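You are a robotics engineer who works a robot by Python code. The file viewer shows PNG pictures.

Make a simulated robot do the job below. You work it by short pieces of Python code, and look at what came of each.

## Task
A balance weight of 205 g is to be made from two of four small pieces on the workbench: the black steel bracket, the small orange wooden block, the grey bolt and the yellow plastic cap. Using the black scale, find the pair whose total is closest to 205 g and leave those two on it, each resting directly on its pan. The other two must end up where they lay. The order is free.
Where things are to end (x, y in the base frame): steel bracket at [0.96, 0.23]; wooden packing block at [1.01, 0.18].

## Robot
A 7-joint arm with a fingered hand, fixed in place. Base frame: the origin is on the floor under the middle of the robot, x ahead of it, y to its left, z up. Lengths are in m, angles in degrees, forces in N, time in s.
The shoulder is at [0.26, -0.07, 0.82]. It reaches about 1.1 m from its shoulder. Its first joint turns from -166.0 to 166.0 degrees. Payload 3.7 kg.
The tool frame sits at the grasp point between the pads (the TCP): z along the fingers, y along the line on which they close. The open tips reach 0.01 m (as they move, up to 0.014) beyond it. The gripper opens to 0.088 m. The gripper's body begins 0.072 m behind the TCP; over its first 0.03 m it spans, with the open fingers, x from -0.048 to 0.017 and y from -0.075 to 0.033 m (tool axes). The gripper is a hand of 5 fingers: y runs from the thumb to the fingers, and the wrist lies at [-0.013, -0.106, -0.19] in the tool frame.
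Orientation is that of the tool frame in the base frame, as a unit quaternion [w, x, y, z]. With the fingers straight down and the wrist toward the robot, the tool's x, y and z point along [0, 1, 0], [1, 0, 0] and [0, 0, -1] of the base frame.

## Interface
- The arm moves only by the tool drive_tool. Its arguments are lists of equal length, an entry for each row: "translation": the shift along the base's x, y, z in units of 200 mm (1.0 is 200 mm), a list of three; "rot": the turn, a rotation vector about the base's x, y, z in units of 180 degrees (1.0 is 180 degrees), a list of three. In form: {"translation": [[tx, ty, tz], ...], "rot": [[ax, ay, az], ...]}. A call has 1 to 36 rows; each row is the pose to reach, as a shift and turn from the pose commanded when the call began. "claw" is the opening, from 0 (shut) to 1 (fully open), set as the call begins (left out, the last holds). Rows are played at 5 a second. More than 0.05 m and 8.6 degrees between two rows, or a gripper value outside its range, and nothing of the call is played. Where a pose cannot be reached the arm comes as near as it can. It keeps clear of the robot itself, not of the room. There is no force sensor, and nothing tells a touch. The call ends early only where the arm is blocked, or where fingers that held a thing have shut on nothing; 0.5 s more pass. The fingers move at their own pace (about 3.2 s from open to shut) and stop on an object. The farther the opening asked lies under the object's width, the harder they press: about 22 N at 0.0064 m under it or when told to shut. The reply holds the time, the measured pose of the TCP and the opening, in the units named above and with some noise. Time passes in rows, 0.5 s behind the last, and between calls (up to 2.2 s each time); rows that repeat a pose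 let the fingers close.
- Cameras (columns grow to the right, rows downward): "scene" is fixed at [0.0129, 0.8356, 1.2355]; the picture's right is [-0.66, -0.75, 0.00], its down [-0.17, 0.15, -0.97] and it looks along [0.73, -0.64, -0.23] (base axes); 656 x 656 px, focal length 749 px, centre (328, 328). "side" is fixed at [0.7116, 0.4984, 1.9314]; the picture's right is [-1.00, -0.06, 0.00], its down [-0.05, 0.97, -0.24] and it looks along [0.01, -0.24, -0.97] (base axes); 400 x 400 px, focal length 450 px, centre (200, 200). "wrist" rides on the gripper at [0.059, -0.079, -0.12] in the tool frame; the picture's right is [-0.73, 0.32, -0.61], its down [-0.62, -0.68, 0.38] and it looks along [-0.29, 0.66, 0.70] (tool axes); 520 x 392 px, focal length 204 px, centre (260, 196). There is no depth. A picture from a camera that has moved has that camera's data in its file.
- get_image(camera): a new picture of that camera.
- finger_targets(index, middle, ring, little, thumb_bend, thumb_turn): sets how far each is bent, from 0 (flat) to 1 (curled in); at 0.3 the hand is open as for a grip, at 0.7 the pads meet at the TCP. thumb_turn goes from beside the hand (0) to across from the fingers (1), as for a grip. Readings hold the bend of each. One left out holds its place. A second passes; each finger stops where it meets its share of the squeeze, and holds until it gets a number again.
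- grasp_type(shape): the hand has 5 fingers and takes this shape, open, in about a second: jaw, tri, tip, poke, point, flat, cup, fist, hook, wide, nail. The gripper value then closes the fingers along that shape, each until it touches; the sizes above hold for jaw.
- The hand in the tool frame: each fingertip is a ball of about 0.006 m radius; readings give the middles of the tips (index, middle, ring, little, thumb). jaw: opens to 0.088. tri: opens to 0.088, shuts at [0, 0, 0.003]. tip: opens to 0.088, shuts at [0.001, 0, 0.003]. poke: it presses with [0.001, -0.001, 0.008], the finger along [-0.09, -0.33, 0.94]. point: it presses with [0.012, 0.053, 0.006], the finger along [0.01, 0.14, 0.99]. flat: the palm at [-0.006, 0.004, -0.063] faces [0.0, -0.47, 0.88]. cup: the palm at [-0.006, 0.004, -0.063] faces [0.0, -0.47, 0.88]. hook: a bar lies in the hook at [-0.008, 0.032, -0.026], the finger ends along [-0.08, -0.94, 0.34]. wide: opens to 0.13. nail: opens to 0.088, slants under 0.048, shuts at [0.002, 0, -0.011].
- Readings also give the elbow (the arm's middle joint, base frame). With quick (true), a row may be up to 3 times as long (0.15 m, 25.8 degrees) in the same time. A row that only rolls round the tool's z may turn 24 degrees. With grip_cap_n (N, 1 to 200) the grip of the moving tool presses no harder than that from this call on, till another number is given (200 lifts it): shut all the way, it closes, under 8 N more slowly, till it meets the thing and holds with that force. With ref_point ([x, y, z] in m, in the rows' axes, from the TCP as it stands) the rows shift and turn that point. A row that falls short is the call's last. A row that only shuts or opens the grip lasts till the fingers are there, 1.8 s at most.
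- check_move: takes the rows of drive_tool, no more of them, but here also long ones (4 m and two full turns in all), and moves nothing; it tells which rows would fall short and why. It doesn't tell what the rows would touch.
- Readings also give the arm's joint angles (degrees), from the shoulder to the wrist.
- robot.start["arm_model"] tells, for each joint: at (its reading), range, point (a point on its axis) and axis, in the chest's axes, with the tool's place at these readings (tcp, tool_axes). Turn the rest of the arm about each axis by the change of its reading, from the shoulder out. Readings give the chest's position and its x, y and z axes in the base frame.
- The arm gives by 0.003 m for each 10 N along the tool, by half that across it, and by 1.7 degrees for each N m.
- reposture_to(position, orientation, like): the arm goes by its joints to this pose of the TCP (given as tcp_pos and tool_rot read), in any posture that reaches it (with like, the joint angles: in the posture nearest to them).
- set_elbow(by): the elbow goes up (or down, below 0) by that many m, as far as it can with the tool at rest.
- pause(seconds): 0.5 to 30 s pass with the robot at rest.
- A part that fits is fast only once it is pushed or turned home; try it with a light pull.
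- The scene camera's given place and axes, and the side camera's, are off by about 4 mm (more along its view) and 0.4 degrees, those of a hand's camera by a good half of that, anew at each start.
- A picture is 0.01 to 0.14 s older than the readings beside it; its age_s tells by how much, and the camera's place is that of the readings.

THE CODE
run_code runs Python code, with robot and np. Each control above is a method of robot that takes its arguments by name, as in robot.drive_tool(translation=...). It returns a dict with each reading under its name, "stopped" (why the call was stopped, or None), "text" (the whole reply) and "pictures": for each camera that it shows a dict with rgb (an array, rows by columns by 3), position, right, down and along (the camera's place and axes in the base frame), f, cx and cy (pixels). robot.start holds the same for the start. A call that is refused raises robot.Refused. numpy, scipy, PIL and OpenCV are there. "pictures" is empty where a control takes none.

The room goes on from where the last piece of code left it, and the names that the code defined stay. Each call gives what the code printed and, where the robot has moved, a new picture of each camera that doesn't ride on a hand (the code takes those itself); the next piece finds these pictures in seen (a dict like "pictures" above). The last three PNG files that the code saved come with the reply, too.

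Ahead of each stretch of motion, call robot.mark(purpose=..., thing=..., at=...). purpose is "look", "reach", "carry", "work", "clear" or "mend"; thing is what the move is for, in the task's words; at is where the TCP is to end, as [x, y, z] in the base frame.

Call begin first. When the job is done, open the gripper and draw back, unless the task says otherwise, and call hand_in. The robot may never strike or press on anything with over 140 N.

Request:
begin()

```text
The code runs in /workdir/runs/start0.
time_s: 0.0
tcp_pos: [0.5049, -0.0394, 1.0986]
tool_rot: [0.001, 0.707, 0.707, 0.0]
finger_gap: 0.0879
shape: jaw
bend: [0.3, 0.3, 0.3, 0.3, 0.3, 0.97]
fingertips: [[0.0055, 0.0488, 0.0012], [-0.0094, 0.0501, 0.0026], [-0.0235, 0.0505, 0.0005], [-0.0362, 0.0479, -0.0158], [-0.0003, -0.0499, 0.0017]]
joint angles: [0.1, -40.2, 2.5, 124.1, 0.2, 59.0, 2.3]
elbow: [-0.0101, -0.0659, 1.2046]
chest position: [0.26, -0.0001, 0.8197]
chest axes: [[1.0, 0.0, -0.0005], [0.0, 1.0, 0.0003], [0.0005, -0.0003, 1.0]]
at 0 s; pictures: scene, side
```

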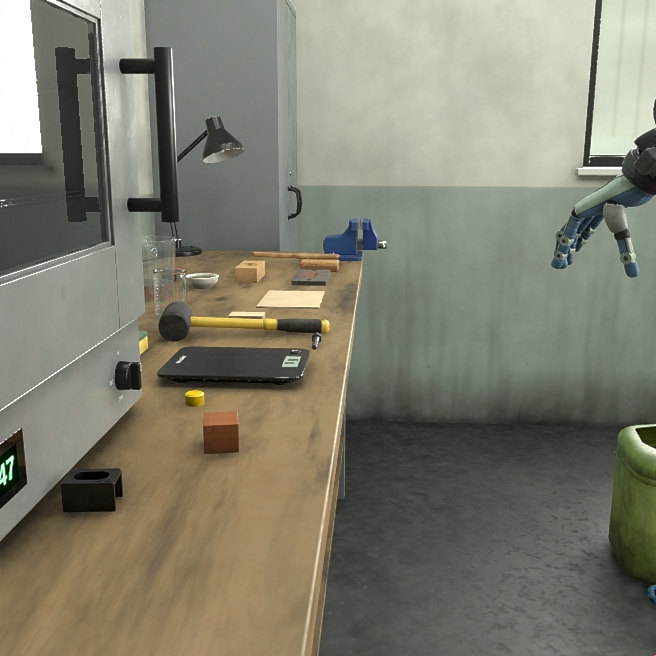

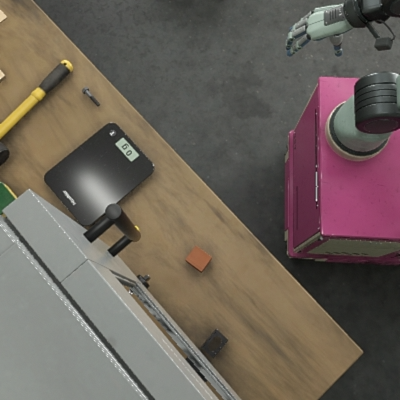

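```python
from PIL import Image
import json
print(robot.start.keys())
print(robot.start["arm_model"])
print(robot.start['text'])
P={}
for c in ['scene','side','wrist']:
    r=robot.get_image(camera=c)
    p=r['pictures'][c]; P[c]=p
    print(c,{k:v for k,v in p.items() if k!='rgb'},p['rgb'].shape)
def save(img,name,s=1,box=None):
    im=Image.fromarray(np.asarray(img).astype(np.uint8))
    if box: im=im.crop(box)
    im=im.resize((int(im.width*s),int(im.height*s)),Image.BICUBIC); im.save(name)
save(P['side']['rgb'],'side.png',3)
save(P['scene']['rgb'],'scene.png',3,(0,220,400,560))
save(P['wrist']['rgb'],'wrist.png',2)
```

```text
dict_keys(['stopped', 'text', 'time_s', 'tcp_pos', 'tool_rot', 'finger_gap', 'shape', 'bend', 'fingertips', 'joint angles', 'elbow', 'chest position', 'chest axes', 'pictures', 'arm_model'])
{'at': [0.11, -40.17, 2.53, 124.12, 0.24, 59.04, 2.31], 'range': [[-164.0, 164.0], [-84.0, 118.0], [-147.0, 147.0], [2.0, 147.0], [-164.0, 164.0], [-115.0, 115.0], [-172.0, 172.0]], 'point': [[-0.0004, -0.0698, -0.1595], [-0.0004, -0.0698, 0.0005], [-0.0907, -0.0696, 0.1074], [-0.2695, -0.0673, 0.3837], [-0.1424, -0.0616, 0.4393], [0.1371, -0.0519, 0.4689], [0.1792, -0.0519, 0.4131]], 'axis': [[0.0005, -0.0003, -1.0], [0.002, 1.0, -0.0003], [-0.6454, 0.0015, 0.7638], [-0.0317, 0.9991, -0.0288], [0.9938, 0.0346, 0.1054], [-0.0321, 0.9992, -0.0246], [0.6023, -0.0003, -0.7983]], 'slides': [False, False, False, False, False, False, False], 'tcp': [0.2431, -0.0394, 0.2792], 'tool_axes': [[0.0001, 1.0, -0.0003], [1.0, -0.0001, 0.0006], [0.0006, -0.0003, -1.0]]}
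time_s: 0.0
tcp_pos: [0.5049, -0.0394, 1.0986]
tool_rot: [0.001, 0.707, 0.707, 0.0]
finger_gap: 0.0879
shape: jaw
bend: [0.3, 0.3, 0.3, 0.3, 0.3, 0.97]
fingertips: [[0.0055, 0.0488, 0.0012], [-0.0094, 0.0501, 0.0026], [-0.0235, 0.0505, 0.0005], [-0.0362, 0.0479, -0.0158], [-0.0003, -0.0499, 0.0017]]
joint angles: [0.1, -40.2, 2.5, 124.1, 0.2, 59.0, 2.3]
elbow: [-0.0101, -0.0659, 1.2046]
chest position: [0.26, -0.0001, 0.8197]
chest axes: [[1.0, 0.0, -0.0005], [0.0, 1.0, 0.0003], [0.0005, -0.0003, 1.0]]
scene {'position': array([0.0129, 0.8356, 1.2355]), 'right': array([-0.6603, -0.751 ,  0.    ]), 'down': array([-0.169 ,  0.1486, -0.9744]), 'along': array([ 0.7317, -0.6434, -0.225 ]), 'f': 749.4, 'cx': 328.0, 'cy': 328.0, 'age_s': 0.059} (656, 656, 3)
side {'position': array([0.7116, 0.4984, 1.9314]), 'right': array([-0.9985, -0.0556,  0.    ]), 'down': array([-0.054 ,  0.9694, -0.2396]), 'along': array([ 0.0133, -0.2392, -0.9709]), 'f': 450.1, 'cx': 200.0, 'cy': 200.0, 'age_s': 0.112} (400, 400, 3)
wrist {'position': array([0.4258, 0.0197, 1.2192]), 'right': array([ 0.3239, -0.7265,  0.6062]), 'down': array([-0.6816, -0.6234, -0.383 ]), 'along': array([ 0.6561, -0.2891, -0.697 ]), 'f': 204.4, 'cx': 260.0, 'cy': 196.0, 'age_s': 0.029} (392, 520, 3)
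at 0 s; pictures: side.png, scene.png, wrist.png
```

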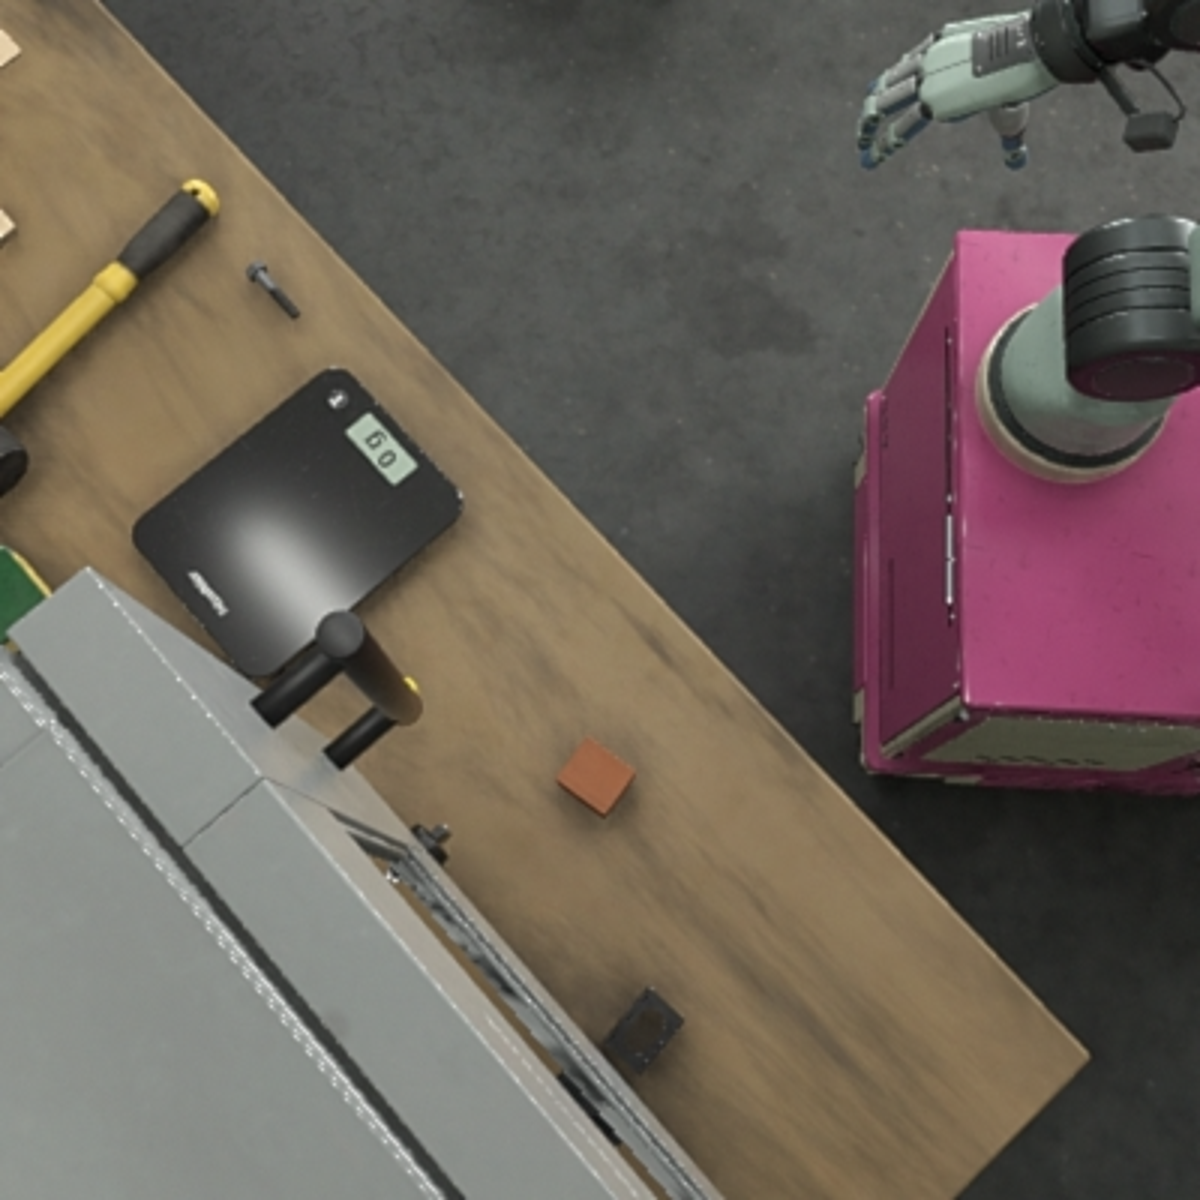

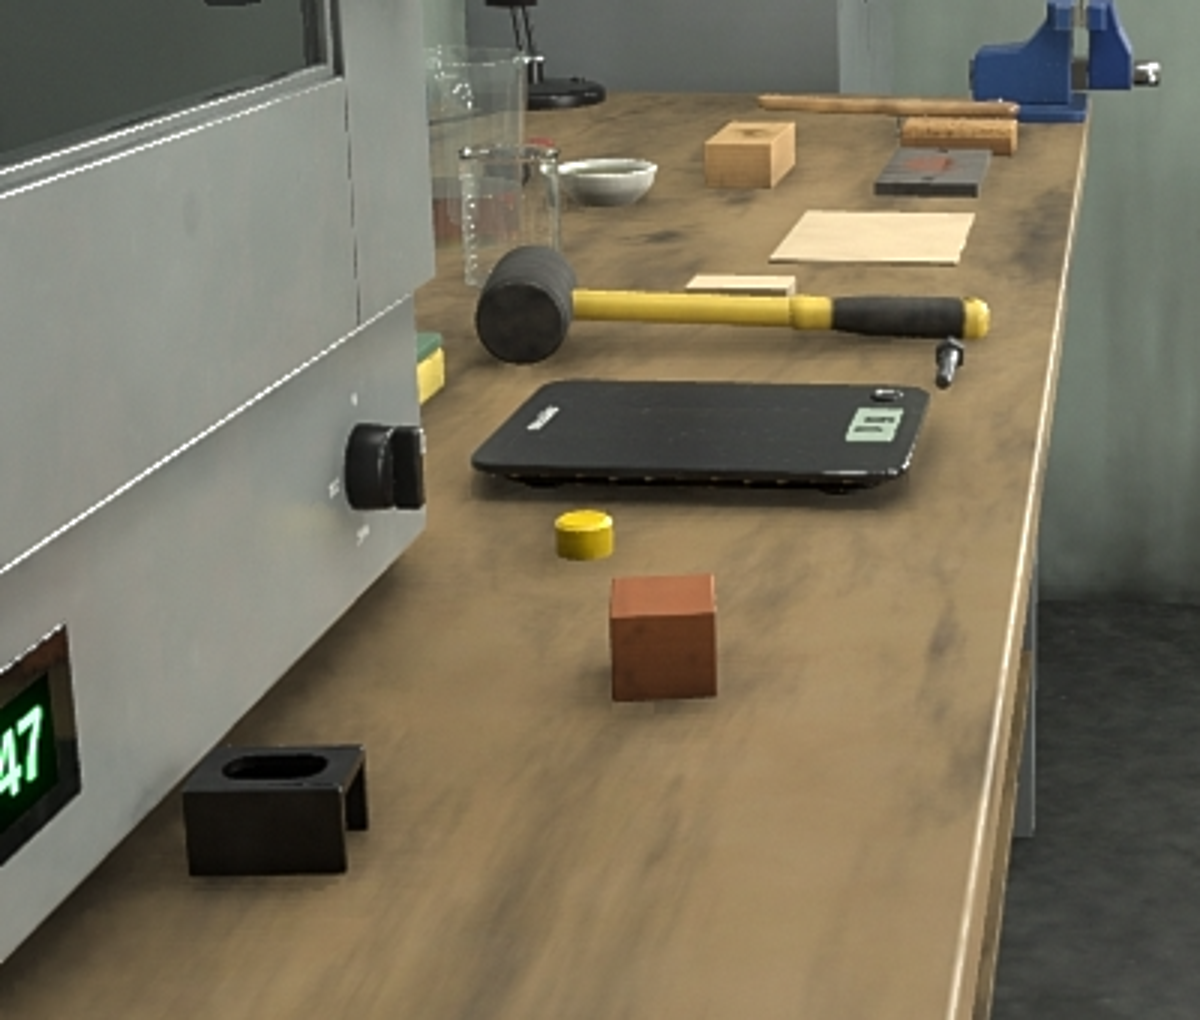

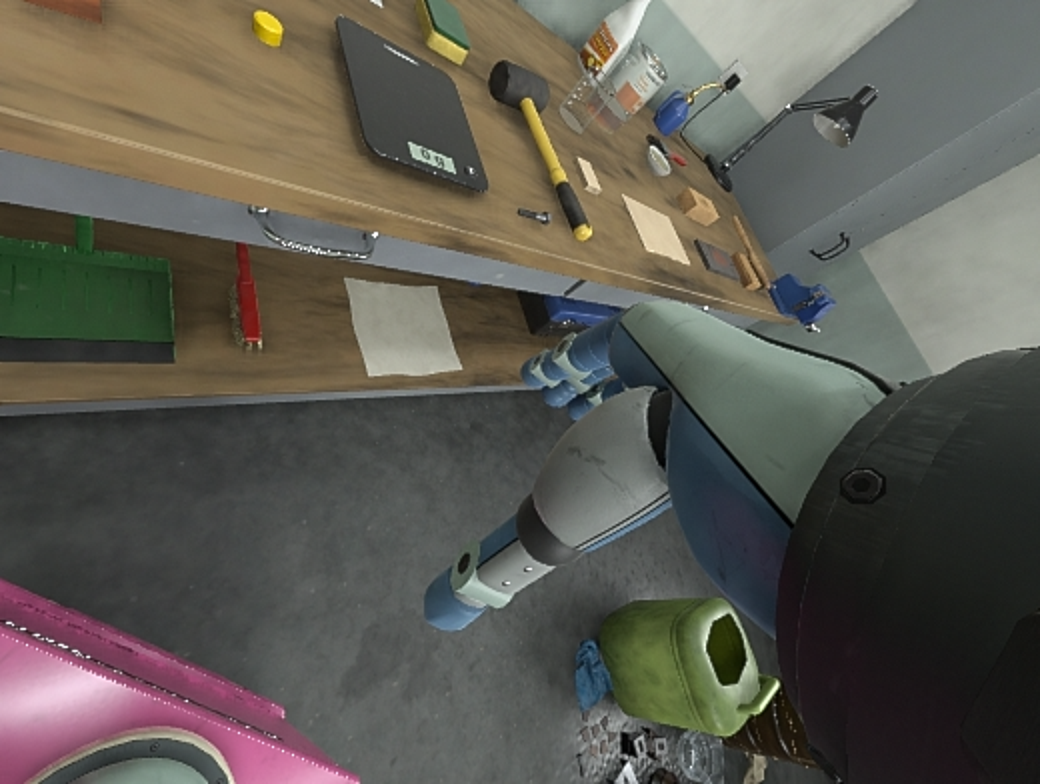

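```python
def ray(p,u,v):
    d=np.array(p['along'])+np.array(p['right'])*(u-p['cx'])/p['f']+np.array(p['down'])*(v-p['cy'])/p['f']
    return np.array(p['position']),d/np.linalg.norm(d)
def tri(*obs):
    A=np.zeros((3,3));b=np.zeros(3);R=[]
    for p,u,v in obs:
        o,d=ray(p,u,v);M=np.eye(3)-np.outer(d,d);A+=M;b+=M@o;R.append((o,M))
    x=np.linalg.solve(A,b)
    return x.round(4),[round(float(np.linalg.norm(M@(x-o))),4) for o,M in R]
def onz(p,u,v,z):
    o,d=ray(p,u,v);return o+d*(z-o[2])/d[2]
def proj(p,X):
    d=np.array(X)-p['position'];z=d@p['along']
    return np.stack([p['cx']+p['f']*(d@p['right'])/z,p['cy']+p['f']*(d@p['down'])/z],-1)
def avg(c,n=8):
    ims=[];
    for i in range(n):
        p=robot.get_image(camera=c)['pictures'][c]; ims.append(p['rgb'].astype(float))
    p=dict(p);p['rgb']=np.mean(ims,0);return p
for c in P: P[c]=avg(c)
P0=dict(P)
S,D,W=P['scene'],P['side'],P['wrist']
def montage(items,name):
    ims=[]
    for img,box,s in items:
        im=Image.fromarray(np.clip(np.asarray(img),0,255).astype(np.uint8)).crop(box)
        ims.append(im.resize((int(im.width*s),int(im.height*s)),Image.BICUBIC))
    o=Image.new('RGB',(sum(i.width for i in ims),max(i.height for i in ims)))
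    x=0
    for i in ims:o.paste(i,(x,0));x+=i.width
    o.save(name)
g=lambda a,e=0.6:255*(a/255)**e
montage([(g(S['rgb']),(50,455,130,525),8),(g(D['rgb']),(195,323,235,363),14)],'a.png')
montage([(S['rgb'],(175,385,255,460),8),(D['rgb'],(180,238,220,278),14)],'b.png')
montage([(S['rgb'],(296,320,336,360),12),(D['rgb'],(72,77,112,117),12),(W['rgb'],(250,90,285,125),12)],'c.png')
print(robot.get_image(camera='side')['time_s'])
```

```text
Traceback (most recent call last):
  File "code2", line 37, in <module>
    print(robot.get_image(camera='side')['time_s'])
          ~~~~~~~~~~~~~~~~~~~~~~~~~~~~~~^^^^^^^^^^
KeyError: 'time_s'
at 0 s; pictures: a.png, b.png, c.png
```

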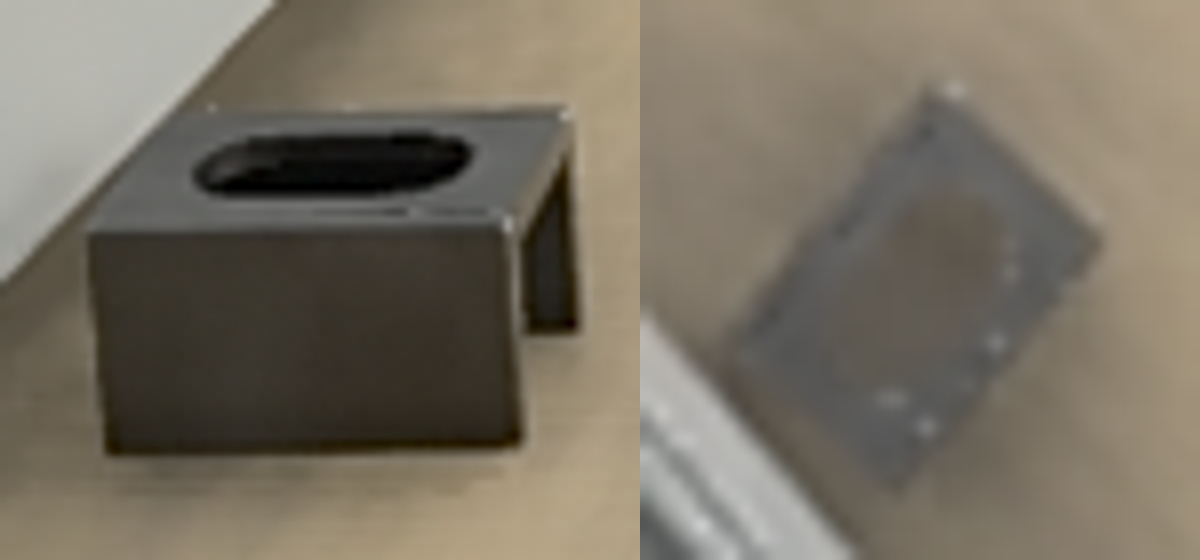

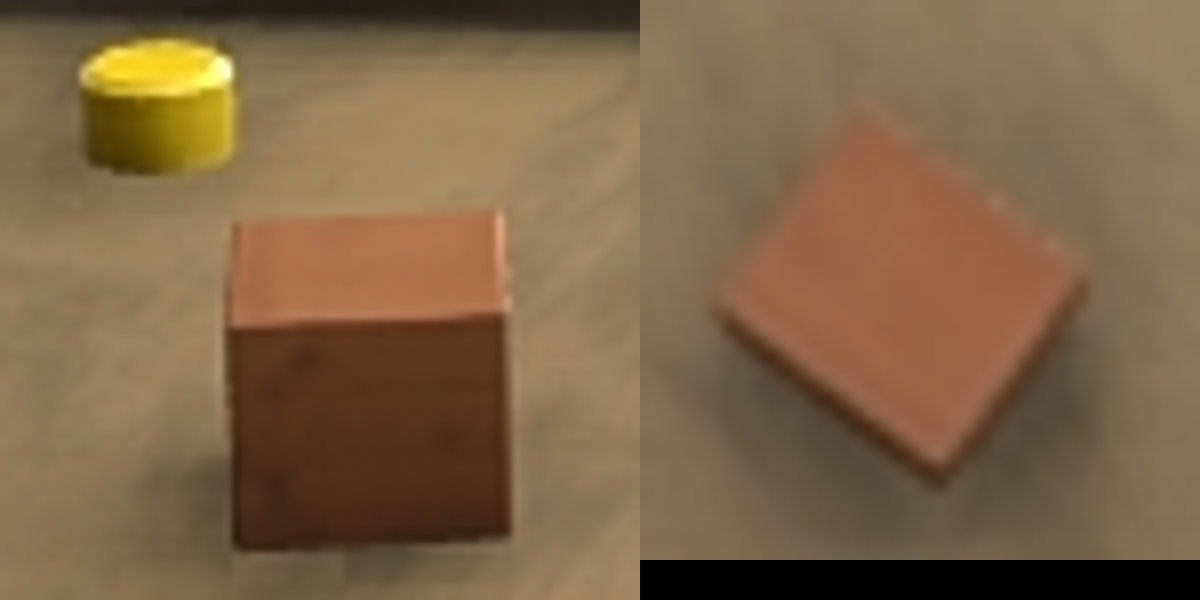

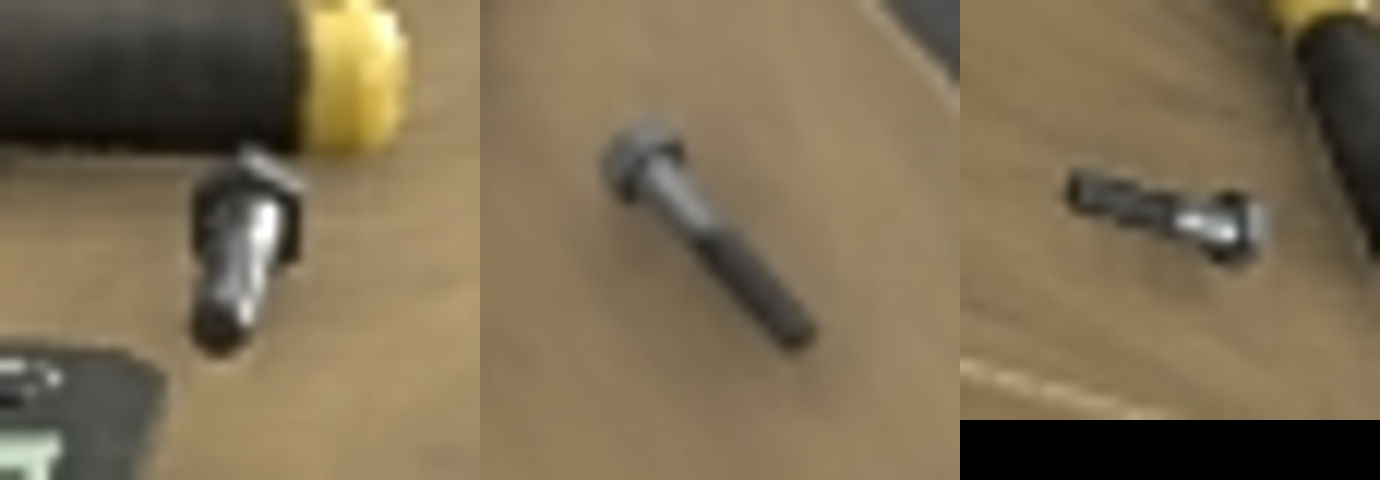

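```python
def q(p,org,s,u,v,x0=0): return (p,org[0]+(u-x0)/s,org[1]+v/s)
print('block')
for a,b in [((229,325),(937,470)),((507,313),(1086,265)),((501,212),(866,98)),((236,222),(718,298))]:
    print(tri(q(S,(175,385),8,*a),q(D,(180,238),14,*b,640)))
print('bracket')
for a,b in [((88,234),(897,492)),((515,226),(1104,240)),((572,108),(940,78)),((200,112),(730,345))]:
    print(tri(q(S,(50,455),8,*a),q(D,(195,323),14,*b,640)))
print('bolt')
print(tri(q(S,(296,320),12,220,330),q(D,(72,77),12,800,338,480),q(W,(250,90),12,1075,190,960)))
print(tri(q(S,(296,320),12,250,210),q(D,(72,77),12,642,162,480),q(W,(250,90),12,1243,230,960)))
print('cap',tri(q(S,(175,385),8,158,68),(W,272/2,27/2)))
print('scale')
print('btn',tri(q(S,(0,220),3,886,395),q(D,(0,0),3,338,399),(W,471/2,171/2)))
print('disp',tri(q(S,(0,220),3,875,424),q(D,(0,0),3,382,449),(W,432/2,158/2)))
print('logo',tri(q(S,(0,220),3,543,418),q(D,(0,0),3,207,594),(W,401/2,54/2)))
print('mallet end',tri(q(S,(0,220),3,980,317),q(D,(0,0),3,203,196),(W,583/2,233/2)))
print('handle top',tri((S,164,48),q(D,(0,0),3,340,633)))
print('handle bot',tri((S,170,221),q(D,(0,0),3,402,705)))
print('knob',tri((S,138,375),q(D,(0,0),3,441,833)))
```

```text
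block
(array([0.7124, 0.4121, 0.9354]), [0.0025, 0.0025])
(array([0.6907, 0.379 , 0.9351]), [0.0022, 0.0022])
(array([0.7271, 0.3547, 0.9351]), [0.002, 0.002])
(array([0.7485, 0.3876, 0.9356]), [0.002, 0.002])
bracket
(array([0.6775, 0.5914, 0.9305]), [0.0017, 0.0017])
(array([0.6474, 0.5527, 0.93  ]), [0.0026, 0.0026])
(array([0.6737, 0.5313, 0.9304]), [0.0017, 0.0017])
(array([0.7028, 0.5695, 0.9312]), [0.0041, 0.0041])
bolt
(array([0.9887, 0.0137, 0.9057]), [0.0031, 0.0043, 0.0022])
(array([ 1.0246, -0.0228,  0.9111]), [0.0031, 0.0054, 0.0032])
cap (array([0.8786, 0.3199, 0.9133]), [0.0004, 0.0004])
scale
btn (array([0.9436, 0.0921, 0.9214]), [0.0026, 0.0035, 0.0024])
disp (array([0.9046, 0.1313, 0.9195]), [0.0028, 0.004, 0.002])
logo (array([1.0288, 0.2565, 0.9197]), [0.0031, 0.0046, 0.0022])
mallet end (array([ 1.0739, -0.0863,  0.915 ]), [0.0057, 0.0055, 0.0008])
handle top (array([0.8302, 0.3746, 1.356 ]), [0.0036, 0.0036])
handle bot (array([0.8323, 0.3746, 1.1569]), [0.0022, 0.0022])
knob (array([0.8251, 0.4337, 0.9744]), [0.0033, 0.0033])
at 0 s; pictures: none, as the robot has not moved
```

```python
np.set_printoptions(precision=4,suppress=True,linewidth=150)
from scipy.spatial.transform import Rotation as Rot
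def Rq(qq): return Rot.from_quat([qq[1],qq[2],qq[3],qq[0]])
def zat(p,u,v,xy):
    o,d=ray(p,u,v); t=((np.array(xy)-o[:2])@d[:2])/(d[:2]@d[:2]); return o+d*t
print('block bottom',zat(*q(S,(175,385),8,235,551),(0.7124,0.4121)),zat(*q(S,(175,385),8,229,325),(0.7124,0.4121)))
print('bracket bottom',zat(*q(S,(50,455),8,106,455),(0.6775,0.5914)),zat(*q(S,(50,455),8,88,234),(0.6775,0.5914)))
e0=onz(*q(D,(0,0),3,110,0),0.9);e1=onz(*q(D,(0,0),3,1090,1055),0.9);print('edge',e0,e1)
u=(e1-e0);u/=np.linalg.norm(u);n=np.array([u[1],-u[0],0]);print(u,n)
def un(X): X=np.array(X,float); return np.array([(X-e0)@u,(X-e0)@n,X[2]])
for nm,X in dict(block=(0.7197,0.3833,.935),br=(0.6753,0.5612,.93),cap=(0.8786,0.3199,.913),bolt=(1.006,-0.005,.908),handle=(0.831,0.3746,1.157),knob=(0.8251,0.4337,.974),t1=(.96,.23,.92),t2=(1.01,.18,.92)).items(): print(nm,un(X))
for a in [(0,962),(200,762),(425,530)]:
    print('oven low edge',[un(onz(*q(S,(0,220),3,*a),z)) for z in (0.9,0.91,0.92)])
for a in [(338,362),(470,500),(255,685),(127,533)]:
    X=onz(*q(D,(0,0),3,*a),0.92);print('scale',X,un(X))
print('hb',un(tri((S,121,66),q(D,(0,0),3,262,716))[0]),un(tri((S,129,205),q(D,(0,0),3,333,761))[0]))
r=robot.start
tips=Rq(r['tool_rot']).apply(r['fingertips'])+r['tcp_pos']
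print(proj(S,tips),proj(D,tips),proj(W,tips))
from PIL import ImageDraw
def crop_marks(p,box,s,pts=(),gam=1):
    im=Image.fromarray(np.clip(255*(np.asarray(p['rgb'])/255.)**gam,0,255).astype(np.uint8)).crop(box)
    im=im.resize((int(im.width*s),int(im.height*s)),Image.BICUBIC);d=ImageDraw.Draw(im)
    for X in pts:
        a=(proj(p,X)-np.array(box[:2]))*s; d.ellipse([a[0]-2,a[1]-2,a[0]+2,a[1]+2],fill=(255,0,0))
    return im
def hcat(ims,name):
    o=Image.new('RGB',(sum(i.width for i in ims),max(i.height for i in ims)));x=0
    for i in ims:o.paste(i,(x,0));x+=i.width
    o.save(name)
hcat([crop_marks(S,(536,160,656,290),6,tips),crop_marks(D,(275,0,400,70),6,tips)],'a.png')
hcat([crop_marks(W,(180,140,380,330),5,tips)],'b.png')
```

```text
block bottom [0.7113 0.4103 0.9013] [0.7111 0.41   0.9356]
bracket bottom [0.677  0.5899 0.9018] [0.6769 0.5898 0.9304]
edge [ 1.1884 -0.2769  0.9   ] [0.3514 0.5644 0.9   ]
[-0.7053  0.7089  0.    ] [0.7089 0.7053 0.    ]
block [0.7986 0.1333 0.935 ]
br [0.956  0.2273 0.93  ]
cap [0.6416 0.2013 0.913 ]
bolt [0.3214 0.0624 0.908 ]
handle [0.7139 0.2061 1.157 ]
knob [0.76   0.2436 0.974 ]
t1 [0.5204 0.1956 0.92  ]
t2 [0.4497 0.1958 0.92  ]
oven low edge [array([1.0295, 0.284 , 0.9   ]), array([1.0471, 0.2741, 0.91  ]), array([1.0646, 0.2642, 0.92  ])]
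oven low edge [array([0.8857, 0.2828, 0.9   ]), array([0.9075, 0.273 , 0.91  ]), array([0.9293, 0.2631, 0.92  ])]
oven low edge [array([0.6196, 0.284 , 0.9   ]), array([0.6493, 0.2741, 0.91  ]), array([0.6791, 0.2641, 0.92  ])]
scale [0.9475 0.0636 0.92  ] [0.4113 0.0693 0.92  ]
scale [0.832  0.1741 0.92  ] [0.5711 0.0654 0.92  ]
scale [0.9834 0.3302 0.92  ] [0.5749 0.2829 0.92  ]
scale [1.0973 0.2159 0.92  ] [0.4136 0.283  0.92  ]
hb [0.7153 0.2562 1.3367] [0.716  0.256  1.1762]
[[552.8536 262.575 ]
 [558.1721 262.4657]
 [563.8311 259.8946]
 [571.5925 247.185 ]
 [626.3632 271.1208]] [[290.1538  51.872 ]
 [289.4562  45.8531]
 [289.5161  39.2802]
 [292.3662  29.2716]
 [337.6546  51.9125]] [[267.289  188.0836]
 [278.2342 197.9253]
 [290.2929 206.047 ]
 [312.1399 210.39  ]
 [223.7563 303.5482]]
at 0 s; pictures: a.png, b.png
```

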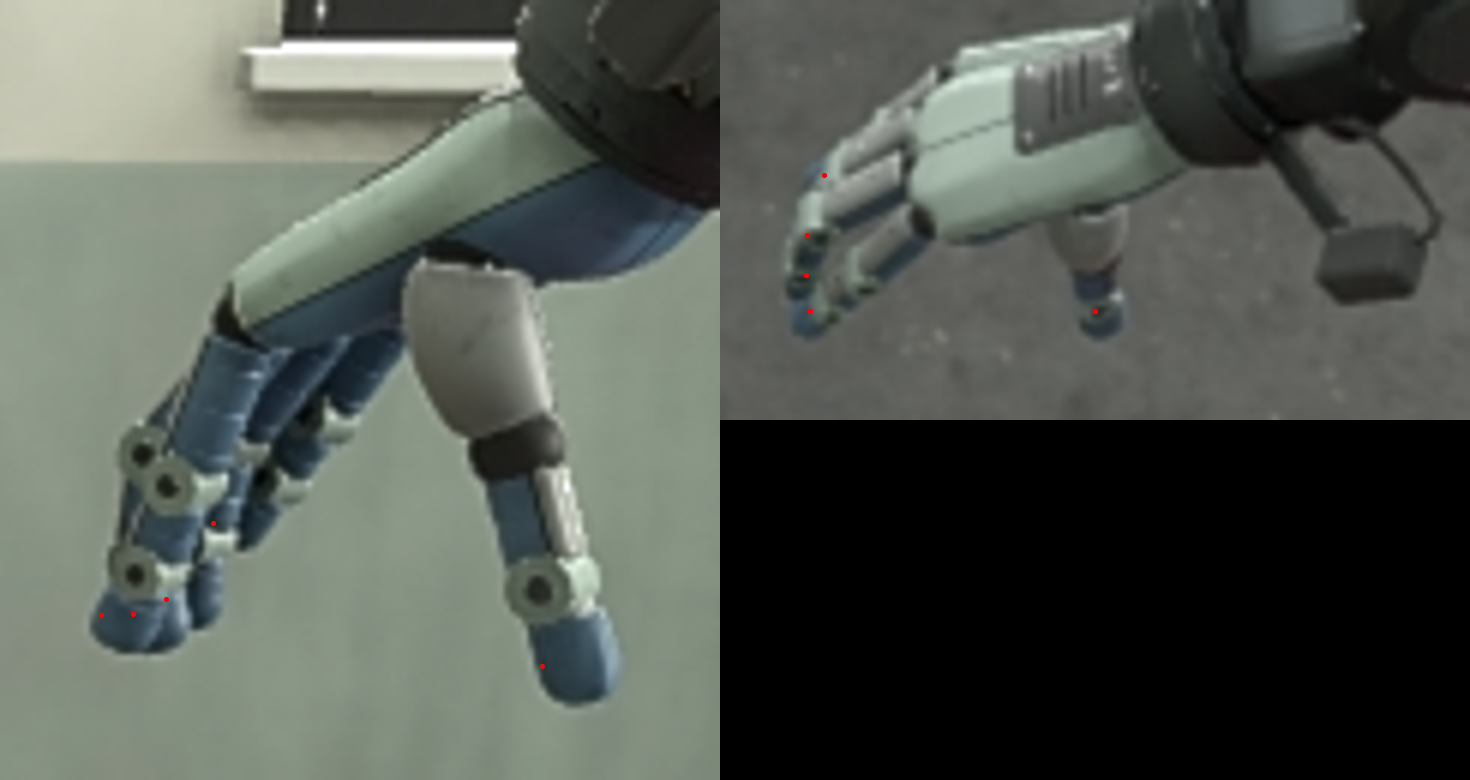

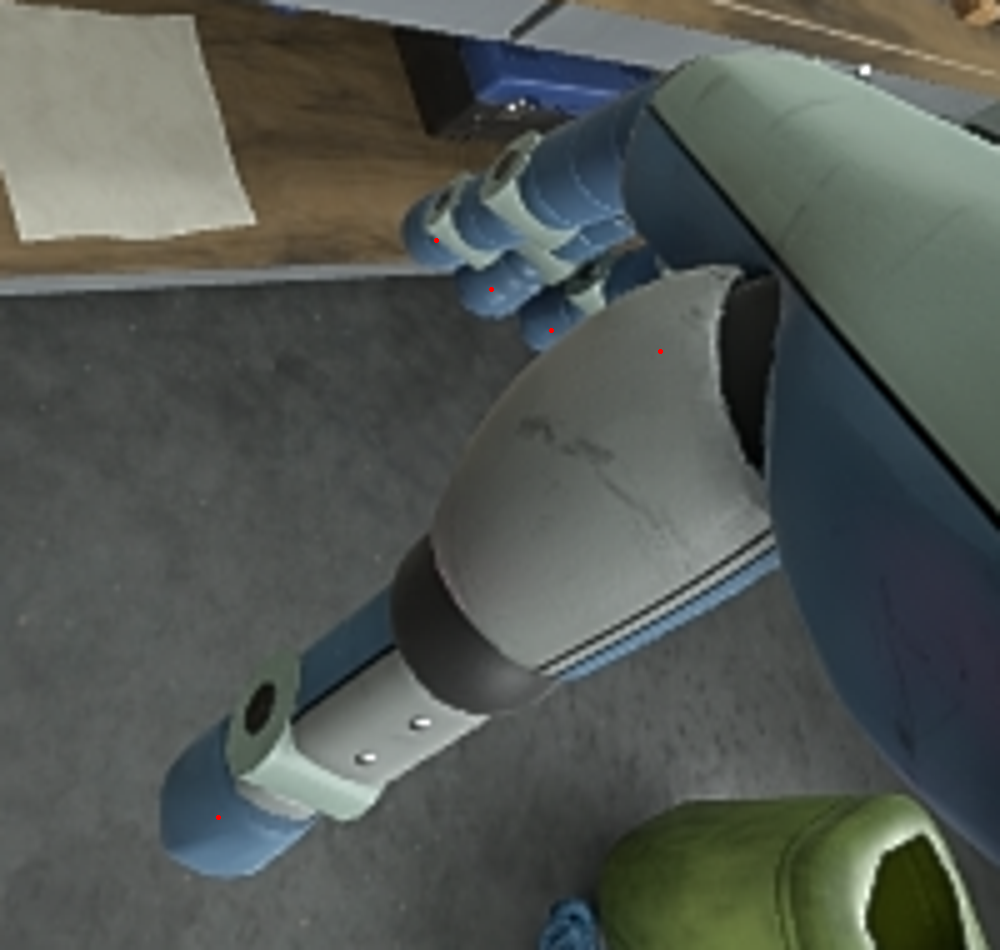

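```python
from scipy.optimize import least_squares
def corr(p,x):
    # x: offset in camera axes (3), rotvec in camera axes (3)
    B=np.stack([p['right'],p['down'],p['along']],1)
    B2=B@Rot.from_rotvec(x[3:]).as_matrix()
    o=dict(p);o['position']=p['position']+B@x[:3];o['right'],o['down'],o['along']=B2.T;return o
S['cam']='scene';D['cam']='side';W['cam']='wrist'
F={}
for i,(a,b) in enumerate([((229,325),(937,470)),((507,313),(1086,265)),((501,212),(866,98)),((236,222),(718,298))]):
    F['blk%d'%i]=[q(S,(175,385),8,*a),q(D,(180,238),14,*b,640)]
for i,(a,b) in enumerate([((88,234),(897,492)),((515,226),(1104,240)),((572,108),(940,78)),((200,112),(730,345))]):
    F['br%d'%i]=[q(S,(50,455),8,*a),q(D,(195,323),14,*b,640)]
F['bolt_tip']=[q(S,(296,320),12,220,330),q(D,(72,77),12,800,338,480),q(W,(250,90),12,1075,190,960)]
F['bolt_head']=[q(S,(296,320),12,250,210),q(D,(72,77),12,642,162,480),q(W,(250,90),12,1243,230,960)]
F['cap']=[q(S,(175,385),8,158,68),(W,272/2,27/2)]
F['btn']=[q(S,(0,220),3,886,395),q(D,(0,0),3,338,399),(W,471/2,171/2)]
F['disp']=[q(S,(0,220),3,875,424),q(D,(0,0),3,382,449),(W,432/2,158/2)]
F['logo']=[q(S,(0,220),3,543,418),q(D,(0,0),3,207,594),(W,401/2,54/2)]
K=[(tips[4],q(S,(536,160),6,573,668)),(tips[0],q(S,(536,160),6,128,618)),(tips[4],q(D,(275,0),6,1099,320,720)),(tips[0],q(D,(275,0),6,808,320,720)),
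   (tips[0],q(W,(180,140),5,436,236)),(tips[1],q(W,(180,140),5,491,286))]
cams=['scene','side','wrist']
def BA():
    names=list(F);X0=np.concatenate([tri(*F[k])[0] for k in names])
    def res(x):
        C={c:x[6*i:6*i+6] for i,c in enumerate(cams)};r=[]
        for c in cams:
            k=0.6 if c=='wrist' else 1
            r+=list(C[c]/(k*np.array([.003,.003,.005,.005,.005,.005])))
        for j,k in enumerate(names):
            X=x[18+3*j:21+3*j]
            for p,a,b in F[k]: r+=list((proj(corr(p,C[p['cam']]),X)-[a,b])/0.6)
        for X,(p,a,b) in K: r+=list((proj(corr(p,C[p['cam']]),X)-[a,b])/1.0)
        return np.array(r)
    s=least_squares(res,np.r_[np.zeros(18),X0],x_scale=0.003,loss='soft_l1')
    return {c:s.x[6*i:6*i+6] for i,c in enumerate(cams)},{k:s.x[18+3*j:21+3*j] for j,k in enumerate(names)},s
C,X,s=BA();print(C,s.cost,np.abs(s.fun).max())
for k in X:print(k,X[k],un(X[k]))
Sc,Dc,Wc=corr(S,C['scene']),corr(D,C['side']),corr(W,C['wrist'])
print('block bottom',zat(*q(Sc,(175,385),8,235,551),X['blk0'][:2]))
print('bracket bottom',zat(*q(Sc,(50,455),8,106,455),X['br0'][:2]))
print('hb',un(tri((Sc,121,66),q(Dc,(0,0),3,262,716))[0]),un(tri((Sc,129,205),q(Dc,(0,0),3,333,761))[0]))
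print('handle',un(tri((Sc,170,221),q(Dc,(0,0),3,402,705))[0]),'knob',un(tri((Sc,138,375),q(Dc,(0,0),3,441,833))[0]))
save(S['rgb'],'a.png',2.2,(0,0,330,580))
save(g(D['rgb'],.8),'b.png',5,(0,170,260,400))
```

```text
{'scene': array([-0.0013,  0.0003,  0.0028,  0.0001, -0.0029, -0.0028]), 'side': array([-0.    , -0.0002, -0.0004,  0.0033, -0.002 ,  0.0019]), 'wrist': array([ 0.0002,  0.0006, -0.0006,  0.0004, -0.0018,  0.0006])} 7.467133237097566 3.167289550603509
blk0 [0.716  0.4106 0.934 ] [0.8206 0.15   0.934 ]
blk1 [0.6944 0.3776 0.9339] [0.8124 0.1114 0.9339]
blk2 [0.7309 0.3535 0.9339] [0.7695 0.1203 0.9339]
blk3 [0.7524 0.3864 0.9341] [0.7777 0.1587 0.9341]
br0 [0.681  0.5904 0.9285] [0.9727 0.252  0.9285]
br1 [0.6506 0.551  0.9283] [0.9662 0.2027 0.9283]
br2 [0.6774 0.5302 0.9286] [0.9326 0.207  0.9286]
br3 [0.7066 0.5663 0.9287] [0.9376 0.2531 0.9287]
bolt_tip [0.9927 0.0127 0.9046] [0.3434 0.0655 0.9046]
bolt_head [ 1.0286 -0.0236  0.9101] [0.2923 0.0653 0.9101]
cap [0.8813 0.3224 0.9124] [0.6415 0.2049 0.9124]
btn [0.9472 0.0916 0.9202] [0.4314 0.0889 0.9202]
disp [0.9077 0.1309 0.9187] [0.487  0.0886 0.9187]
logo [1.0318 0.2564 0.9188] [0.4885 0.2651 0.9188]
block bottom [0.7161 0.4108 0.8997]
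bracket bottom [0.6811 0.5906 0.8999]
hb [0.7129 0.2584 1.3353] [0.713  0.2581 1.1749]
handle [0.71   0.209  1.1557] knob [0.7565 0.2455 0.9727]
at 0 s; pictures: a.png, b.png
```

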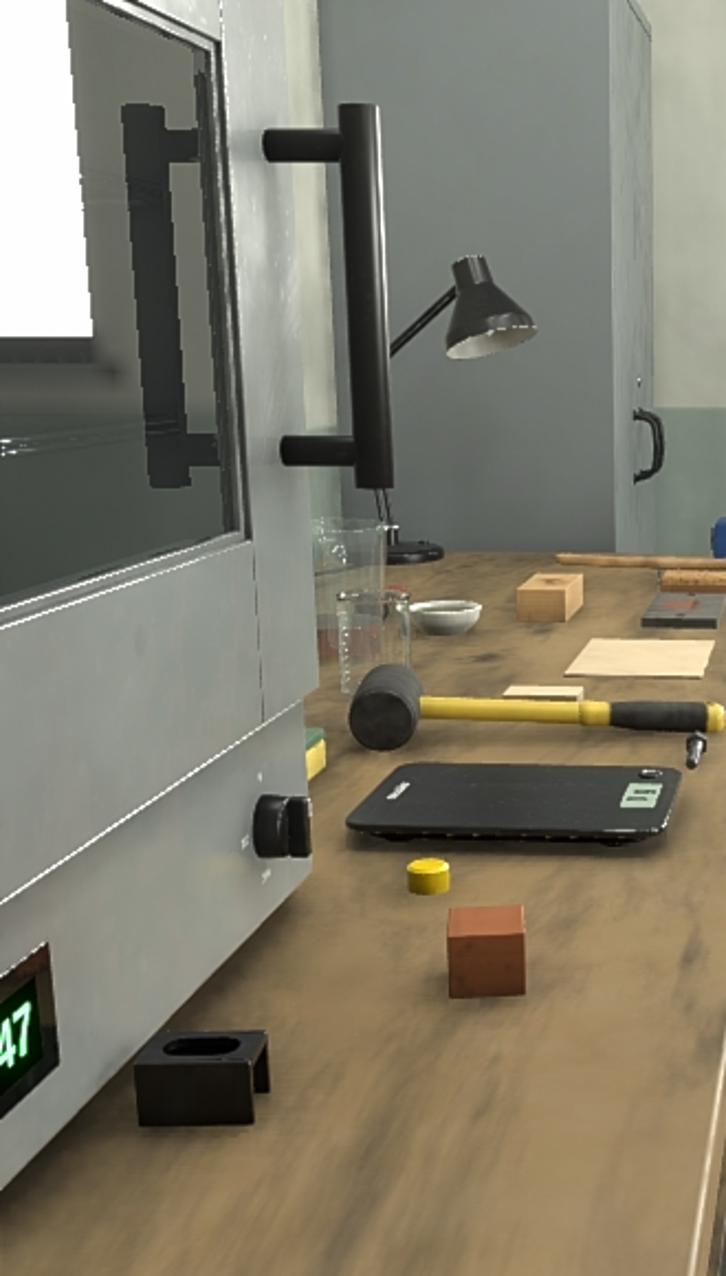

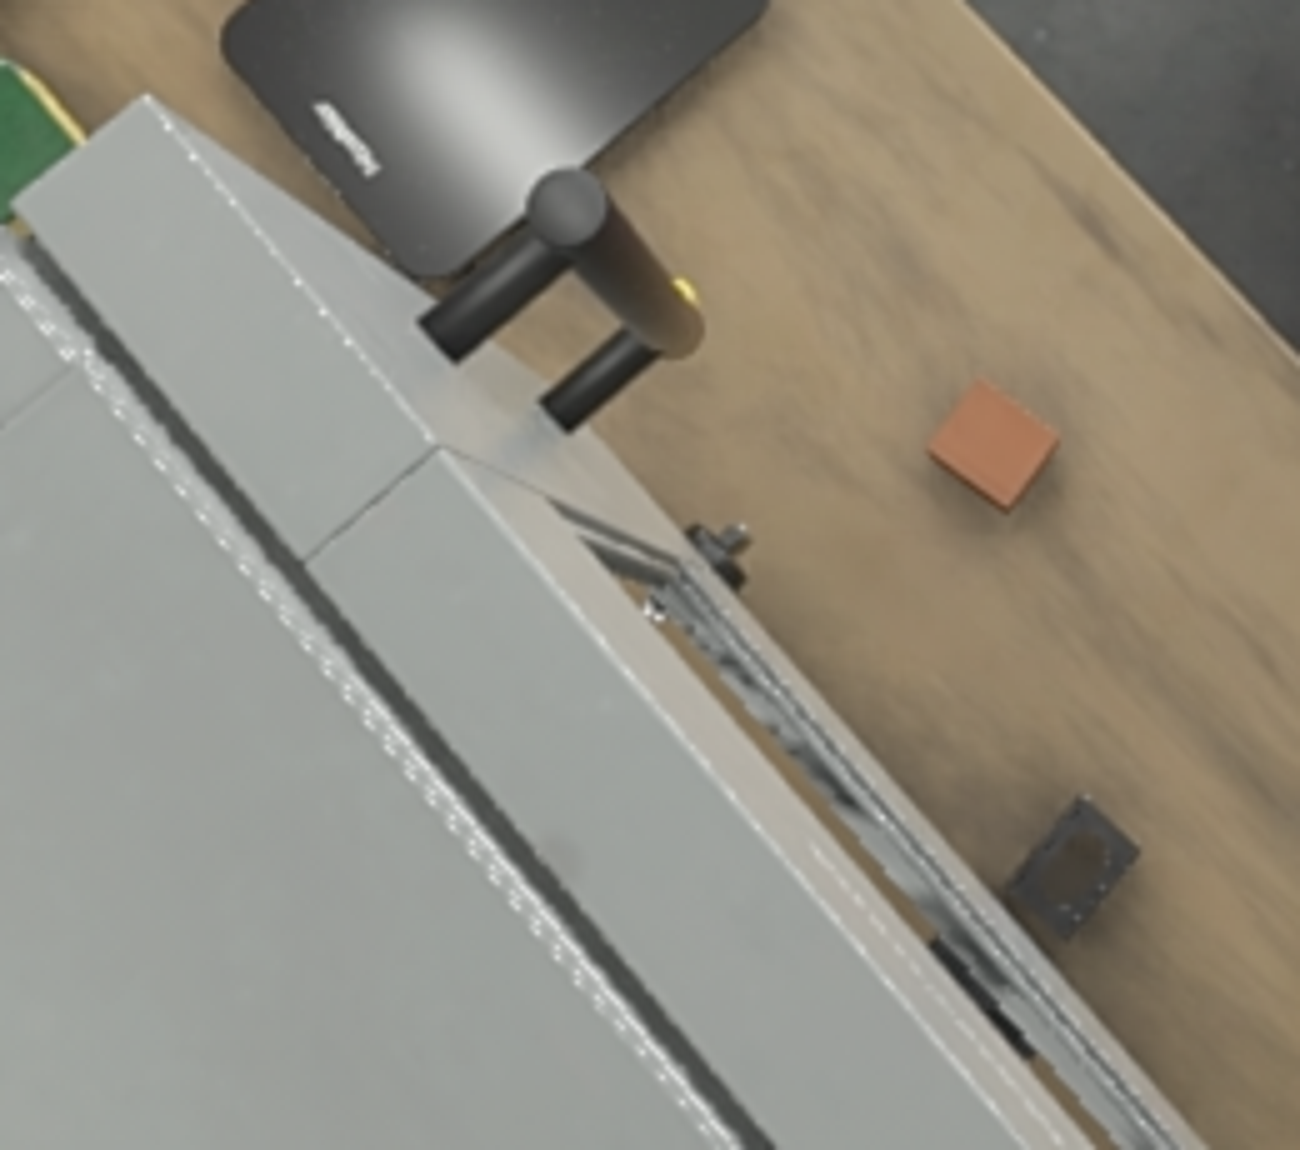

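```python
from scipy.interpolate import PchipInterpolator, CubicSpline
from scipy.spatial.transform import Slerp
def tool(yaw,lean=0,pitch=0):
    # yaw: heading of tool y; lean: about tool y
    a=np.radians(yaw);y=np.array([np.cos(a),np.sin(a),0]);z=np.array([0,0,-1.]);x=np.cross(y,z)
    return Rot.from_matrix(np.stack([x,y,z],1))*Rot.from_euler('y',-lean,degrees=True)*Rot.from_euler('x',pitch,degrees=True)
def xy(uu,nn,z): 
    v=e0+uu*u+nn*n; v[2]=z; return v
cmd={'p':np.array([0.5049,-0.0394,1.0986]),'R':tool(0)}
def bez(ctrl,t):
    c=np.array(ctrl,float)
    while len(c)>1:c=c[:-1]*(1-t)+c[1:]*t
    return c[0]
def plan(ctrl,R1=None,step=0.04,dang=7.5,rspan=(0,1),nmin=2):
    ctrl=[cmd['p']]+list(ctrl);R0=cmd['R'];R1=R0 if R1 is None else R1
    ts=np.linspace(0,1,400);pts=np.array([bez(ctrl,t) for t in ts])
    L=np.r_[0,np.cumsum(np.linalg.norm(np.diff(pts,axis=0),axis=1))]+ts*1e-9;L/=L[-1]
    rv=(R1*R0.inv()).as_rotvec()
    for N in range(nmin,37):
        t=np.arange(N+1)/N; s=0.35*t+0.65*(3*t*t-2*t**3)
        ps=np.stack([np.interp(s,L,pts[:,k]) for k in range(3)],1)
        f=np.clip((s-rspan[0])/(rspan[1]-rspan[0]),0,1)
        if np.linalg.norm(np.diff(ps,axis=0),axis=1).max()<=step and np.degrees(np.linalg.norm(rv))*np.diff(f).max()<=dang:break
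    return [(ps[i],Rot.from_rotvec(rv*f[i])*R0) for i in range(1,N+1)]
def rows(path):
    return dict(translation=[((p-cmd['p'])/0.2).tolist() for p,R in path],rot=[((R*cmd['R'].inv()).as_rotvec()/np.pi).tolist() for p,R in path])
def go(path,**kw):
    global last
    r=robot.drive_tool(**rows(path),**kw);last=r
    cmd['p'],cmd['R']=path[-1][0].copy(),path[-1][1]
    print(r['text']);print('stopped',r['stopped'],'err',np.array(r['tcp_pos'])-cmd['p'],np.degrees((Rq(r['tool_rot'])*cmd['R'].inv()).as_rotvec()))
    return r
br=np.mean([X['br%d'%i] for i in range(4)],0);blk=np.mean([X['blk%d'%i] for i in range(4)],0)
Rb=tool(141.7,32);print(br,blk,Rb.as_matrix())
ax=np.array([np.cos(np.radians(51.7)),np.sin(np.radians(51.7)),0])
gb=br-0.004*ax;gb[2]=0.917
pre=gb-0.06*Rb.apply([0,0,1])
for nm,pt in dict(ring=[-0.023,.05,0],little=[-.036,.048,-.016],little2=[-.036,.008,-.01],knuck=[-.048,.03,-.05],body=[-.048,-.075,-.072],cam=[.059,-.079,-.12],wrist=[-.013,-.106,-.19],idx=[.005,.023,.003],mid=[-.009,.023,.003],th=[0,-.023,.003]).items():
    print(nm,un(gb+Rb.apply(pt)))
path=plan([np.array([0.56,0.25,1.10]),pre-0.10*Rb.apply([0,0,1]),pre],Rb,step=0.045,rspan=(0,.9))
for p,R in path: print(un(p),un(p+R.apply([-.013,-.106,-.19])))
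print(robot.check_move(**rows(path))['text'])
```

```text
[0.6789 0.5595 0.9285] [0.7234 0.382  0.934 ] [[-0.5256 -0.7848  0.3284]
 [-0.6655  0.6198  0.4159]
 [-0.5299  0.     -0.848 ]]
ring [1.0038 0.2381 0.9292]
little [1.0021 0.2409 0.9496]
little2 [0.9628 0.2488 0.9446]
knuck [0.9833 0.2353 0.9848]
body [0.8776 0.2362 1.0035]
cam [0.8598 0.1213 0.9875]
wrist [0.8359 0.1483 1.085 ]
idx [0.9743 0.2194 0.9118]
mid [0.9757 0.2311 0.9192]
th [0.9292 0.2291 0.9145]
[ 0.6555 -0.3097  1.0986] [ 0.7197 -0.3974  1.2875]
[ 0.662  -0.3001  1.0986] [ 0.7243 -0.3922  1.2861]
[ 0.6699 -0.2885  1.0985] [ 0.7296 -0.3858  1.2842]
[ 0.679  -0.2749  1.0984] [ 0.7352 -0.378   1.282 ]
[ 0.6893 -0.2596  1.098 ] [ 0.7411 -0.3688  1.2794]
[ 0.7006 -0.2427  1.0975] [ 0.7469 -0.3583  1.2764]
[ 0.7128 -0.2243  1.0967] [ 0.7524 -0.3462  1.273 ]
[ 0.7257 -0.2047  1.0957] [ 0.7576 -0.3325  1.2693]
[ 0.7393 -0.184   1.0943] [ 0.7622 -0.3171  1.2653]
[ 0.7533 -0.1623  1.0926] [ 0.7664 -0.2999  1.261 ]
[ 0.7677 -0.1398  1.0904] [ 0.7701 -0.2809  1.2565]
[ 0.7824 -0.1166  1.0879] [ 0.7733 -0.2599  1.2519]
[ 0.7972 -0.0931  1.0848] [ 0.7762 -0.2372  1.247 ]
[ 0.812  -0.0692  1.0813] [ 0.7789 -0.2126  1.242 ]
[ 0.8266 -0.0452  1.0772] [ 0.7816 -0.1865  1.2369]
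[ 0.841  -0.0213  1.0725] [ 0.7843 -0.159   1.2317]
[0.855  0.0023 1.0673] [ 0.7873 -0.1304  1.2264]
[0.8685 0.0256 1.0614] [ 0.7907 -0.1011  1.2208]
[0.8814 0.0482 1.055 ] [ 0.7944 -0.0715  1.215 ]
[0.8934 0.07   1.0479] [ 0.7985 -0.042   1.209 ]
[0.9046 0.0907 1.0401] [ 0.8029 -0.0131  1.2025]
[0.9147 0.1102 1.0317] [0.8074 0.0148 1.1957]
[0.9236 0.1283 1.0228] [0.812  0.0411 1.1884]
[0.9312 0.1446 1.0133] [0.8163 0.0653 1.1807]
[0.9374 0.159  1.0035] [0.8215 0.0826 1.1715]
[0.9421 0.1711 0.9936] [0.8262 0.0947 1.1616]
[0.9453 0.1808 0.984 ] [0.8294 0.1045 1.152 ]
[0.9472 0.1882 0.9752] [0.8312 0.1118 1.1432]
[0.948  0.1932 0.9679] [0.8321 0.1168 1.1359]
every row is in reach
fingertips at the last pose, as now bent (base frame): [[0.615, 0.559, 0.964], [0.622, 0.569, 0.97], [0.628, 0.577, 0.98], [0.631, 0.578, 1.001], [0.695, 0.501, 0.967]]
at 0 s; pictures: scene, side
```

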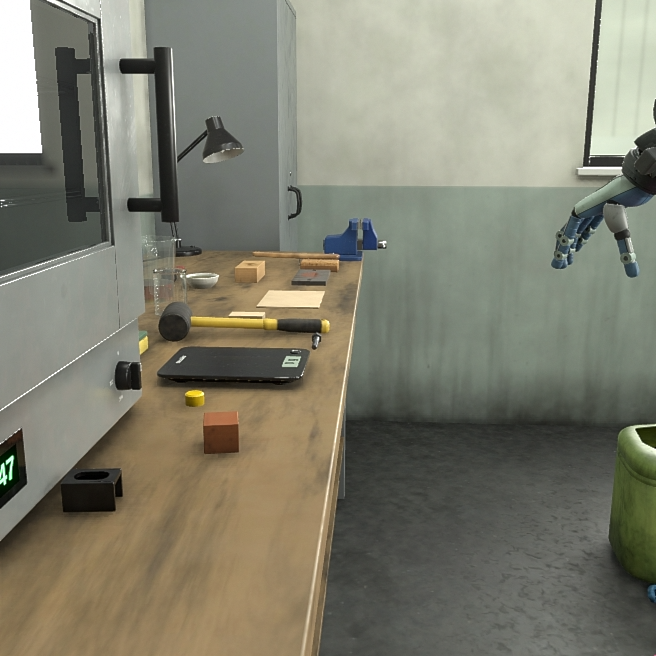

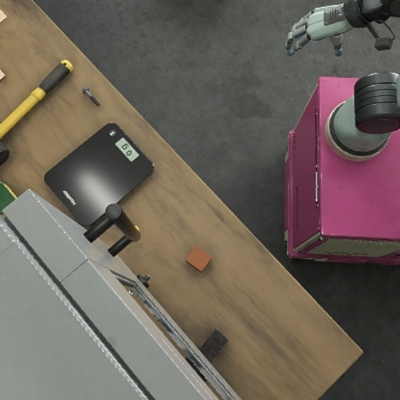

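```python
Rp=tool(135,32)
chk=path[::3]+[path[-1],(gb,Rb),(xy(.93,.17,.99),Rb),(xy(.7,.15,1.0),Rb),(np.array([.957,.227,.98]),Rp),(np.array([.957,.227,.936]),Rp)]
t=robot.check_move(**rows(chk))['text'];print(t)
if t.startswith('every row'):
    robot.mark(purpose='reach',thing='black steel bracket',at=gb.tolist())
    robot.grasp_type(shape='tri')
    go(path,claw=0.7)
    W1=avg('wrist',4);W1['cam']='wrist';W1c=corr(W1,C['wrist'])
    S1=avg('scene',4);D1=avg('side',4);S1['cam']='scene';D1['cam']='side'
    tips1=Rq(last['tool_rot']).apply(last['fingertips'])+last['tcp_pos']
    pts=[X['br%d'%i] for i in range(4)]+list(tips1)
    hcat([crop_marks(W1c,(0,0,520,392),2.5,pts,.7)],'a.png')
    hcat([crop_marks(corr(S1,C['scene']),(20,330,220,530),5,pts,.7)],'b.png')
```

```text
every row is in reach
fingertips at the last pose, as now bent (base frame): [[0.919, 0.259, 0.932], [0.927, 0.269, 0.938], [0.934, 0.276, 0.948], [0.937, 0.276, 0.969], [0.992, 0.192, 0.935]]
time_s: 7.7
tcp_pos: [0.6552, 0.5319, 0.969]
tool_rot: [0.247, -0.418, 0.866, 0.121]
finger_gap: 0.0619
shape: tri
bend: [0.42, 0.42, 0.95, 0.96, 0.42, 0.99]
fingertips: [[0.0078, 0.0371, 0.0045], [-0.0073, 0.0363, 0.0036], [-0.0217, -0.0059, -0.0457], [-0.0296, -0.0074, -0.0519], [-0.0001, -0.0365, 0.0035]]
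joint angles: [-62.7, 24.3, -21.0, 85.8, 59.9, 60.0, -134.1]
elbow: [0.3764, 0.1263, 1.2298]
joints allow a turn about the tool's z of: [120.0, -120.0]
chest position: [0.2614, 0.0006, 0.8209]
chest axes: [[1.0, 0.0, -0.001], [0.0, 1.0, -0.0005], [0.001, 0.0005, 1.0]]
stopped None err [-0.0015  0.0005  0.0011] [ 0.0496  0.1857 -0.1182]
at 8 s; pictures: scene, side, a.png, b.png
```

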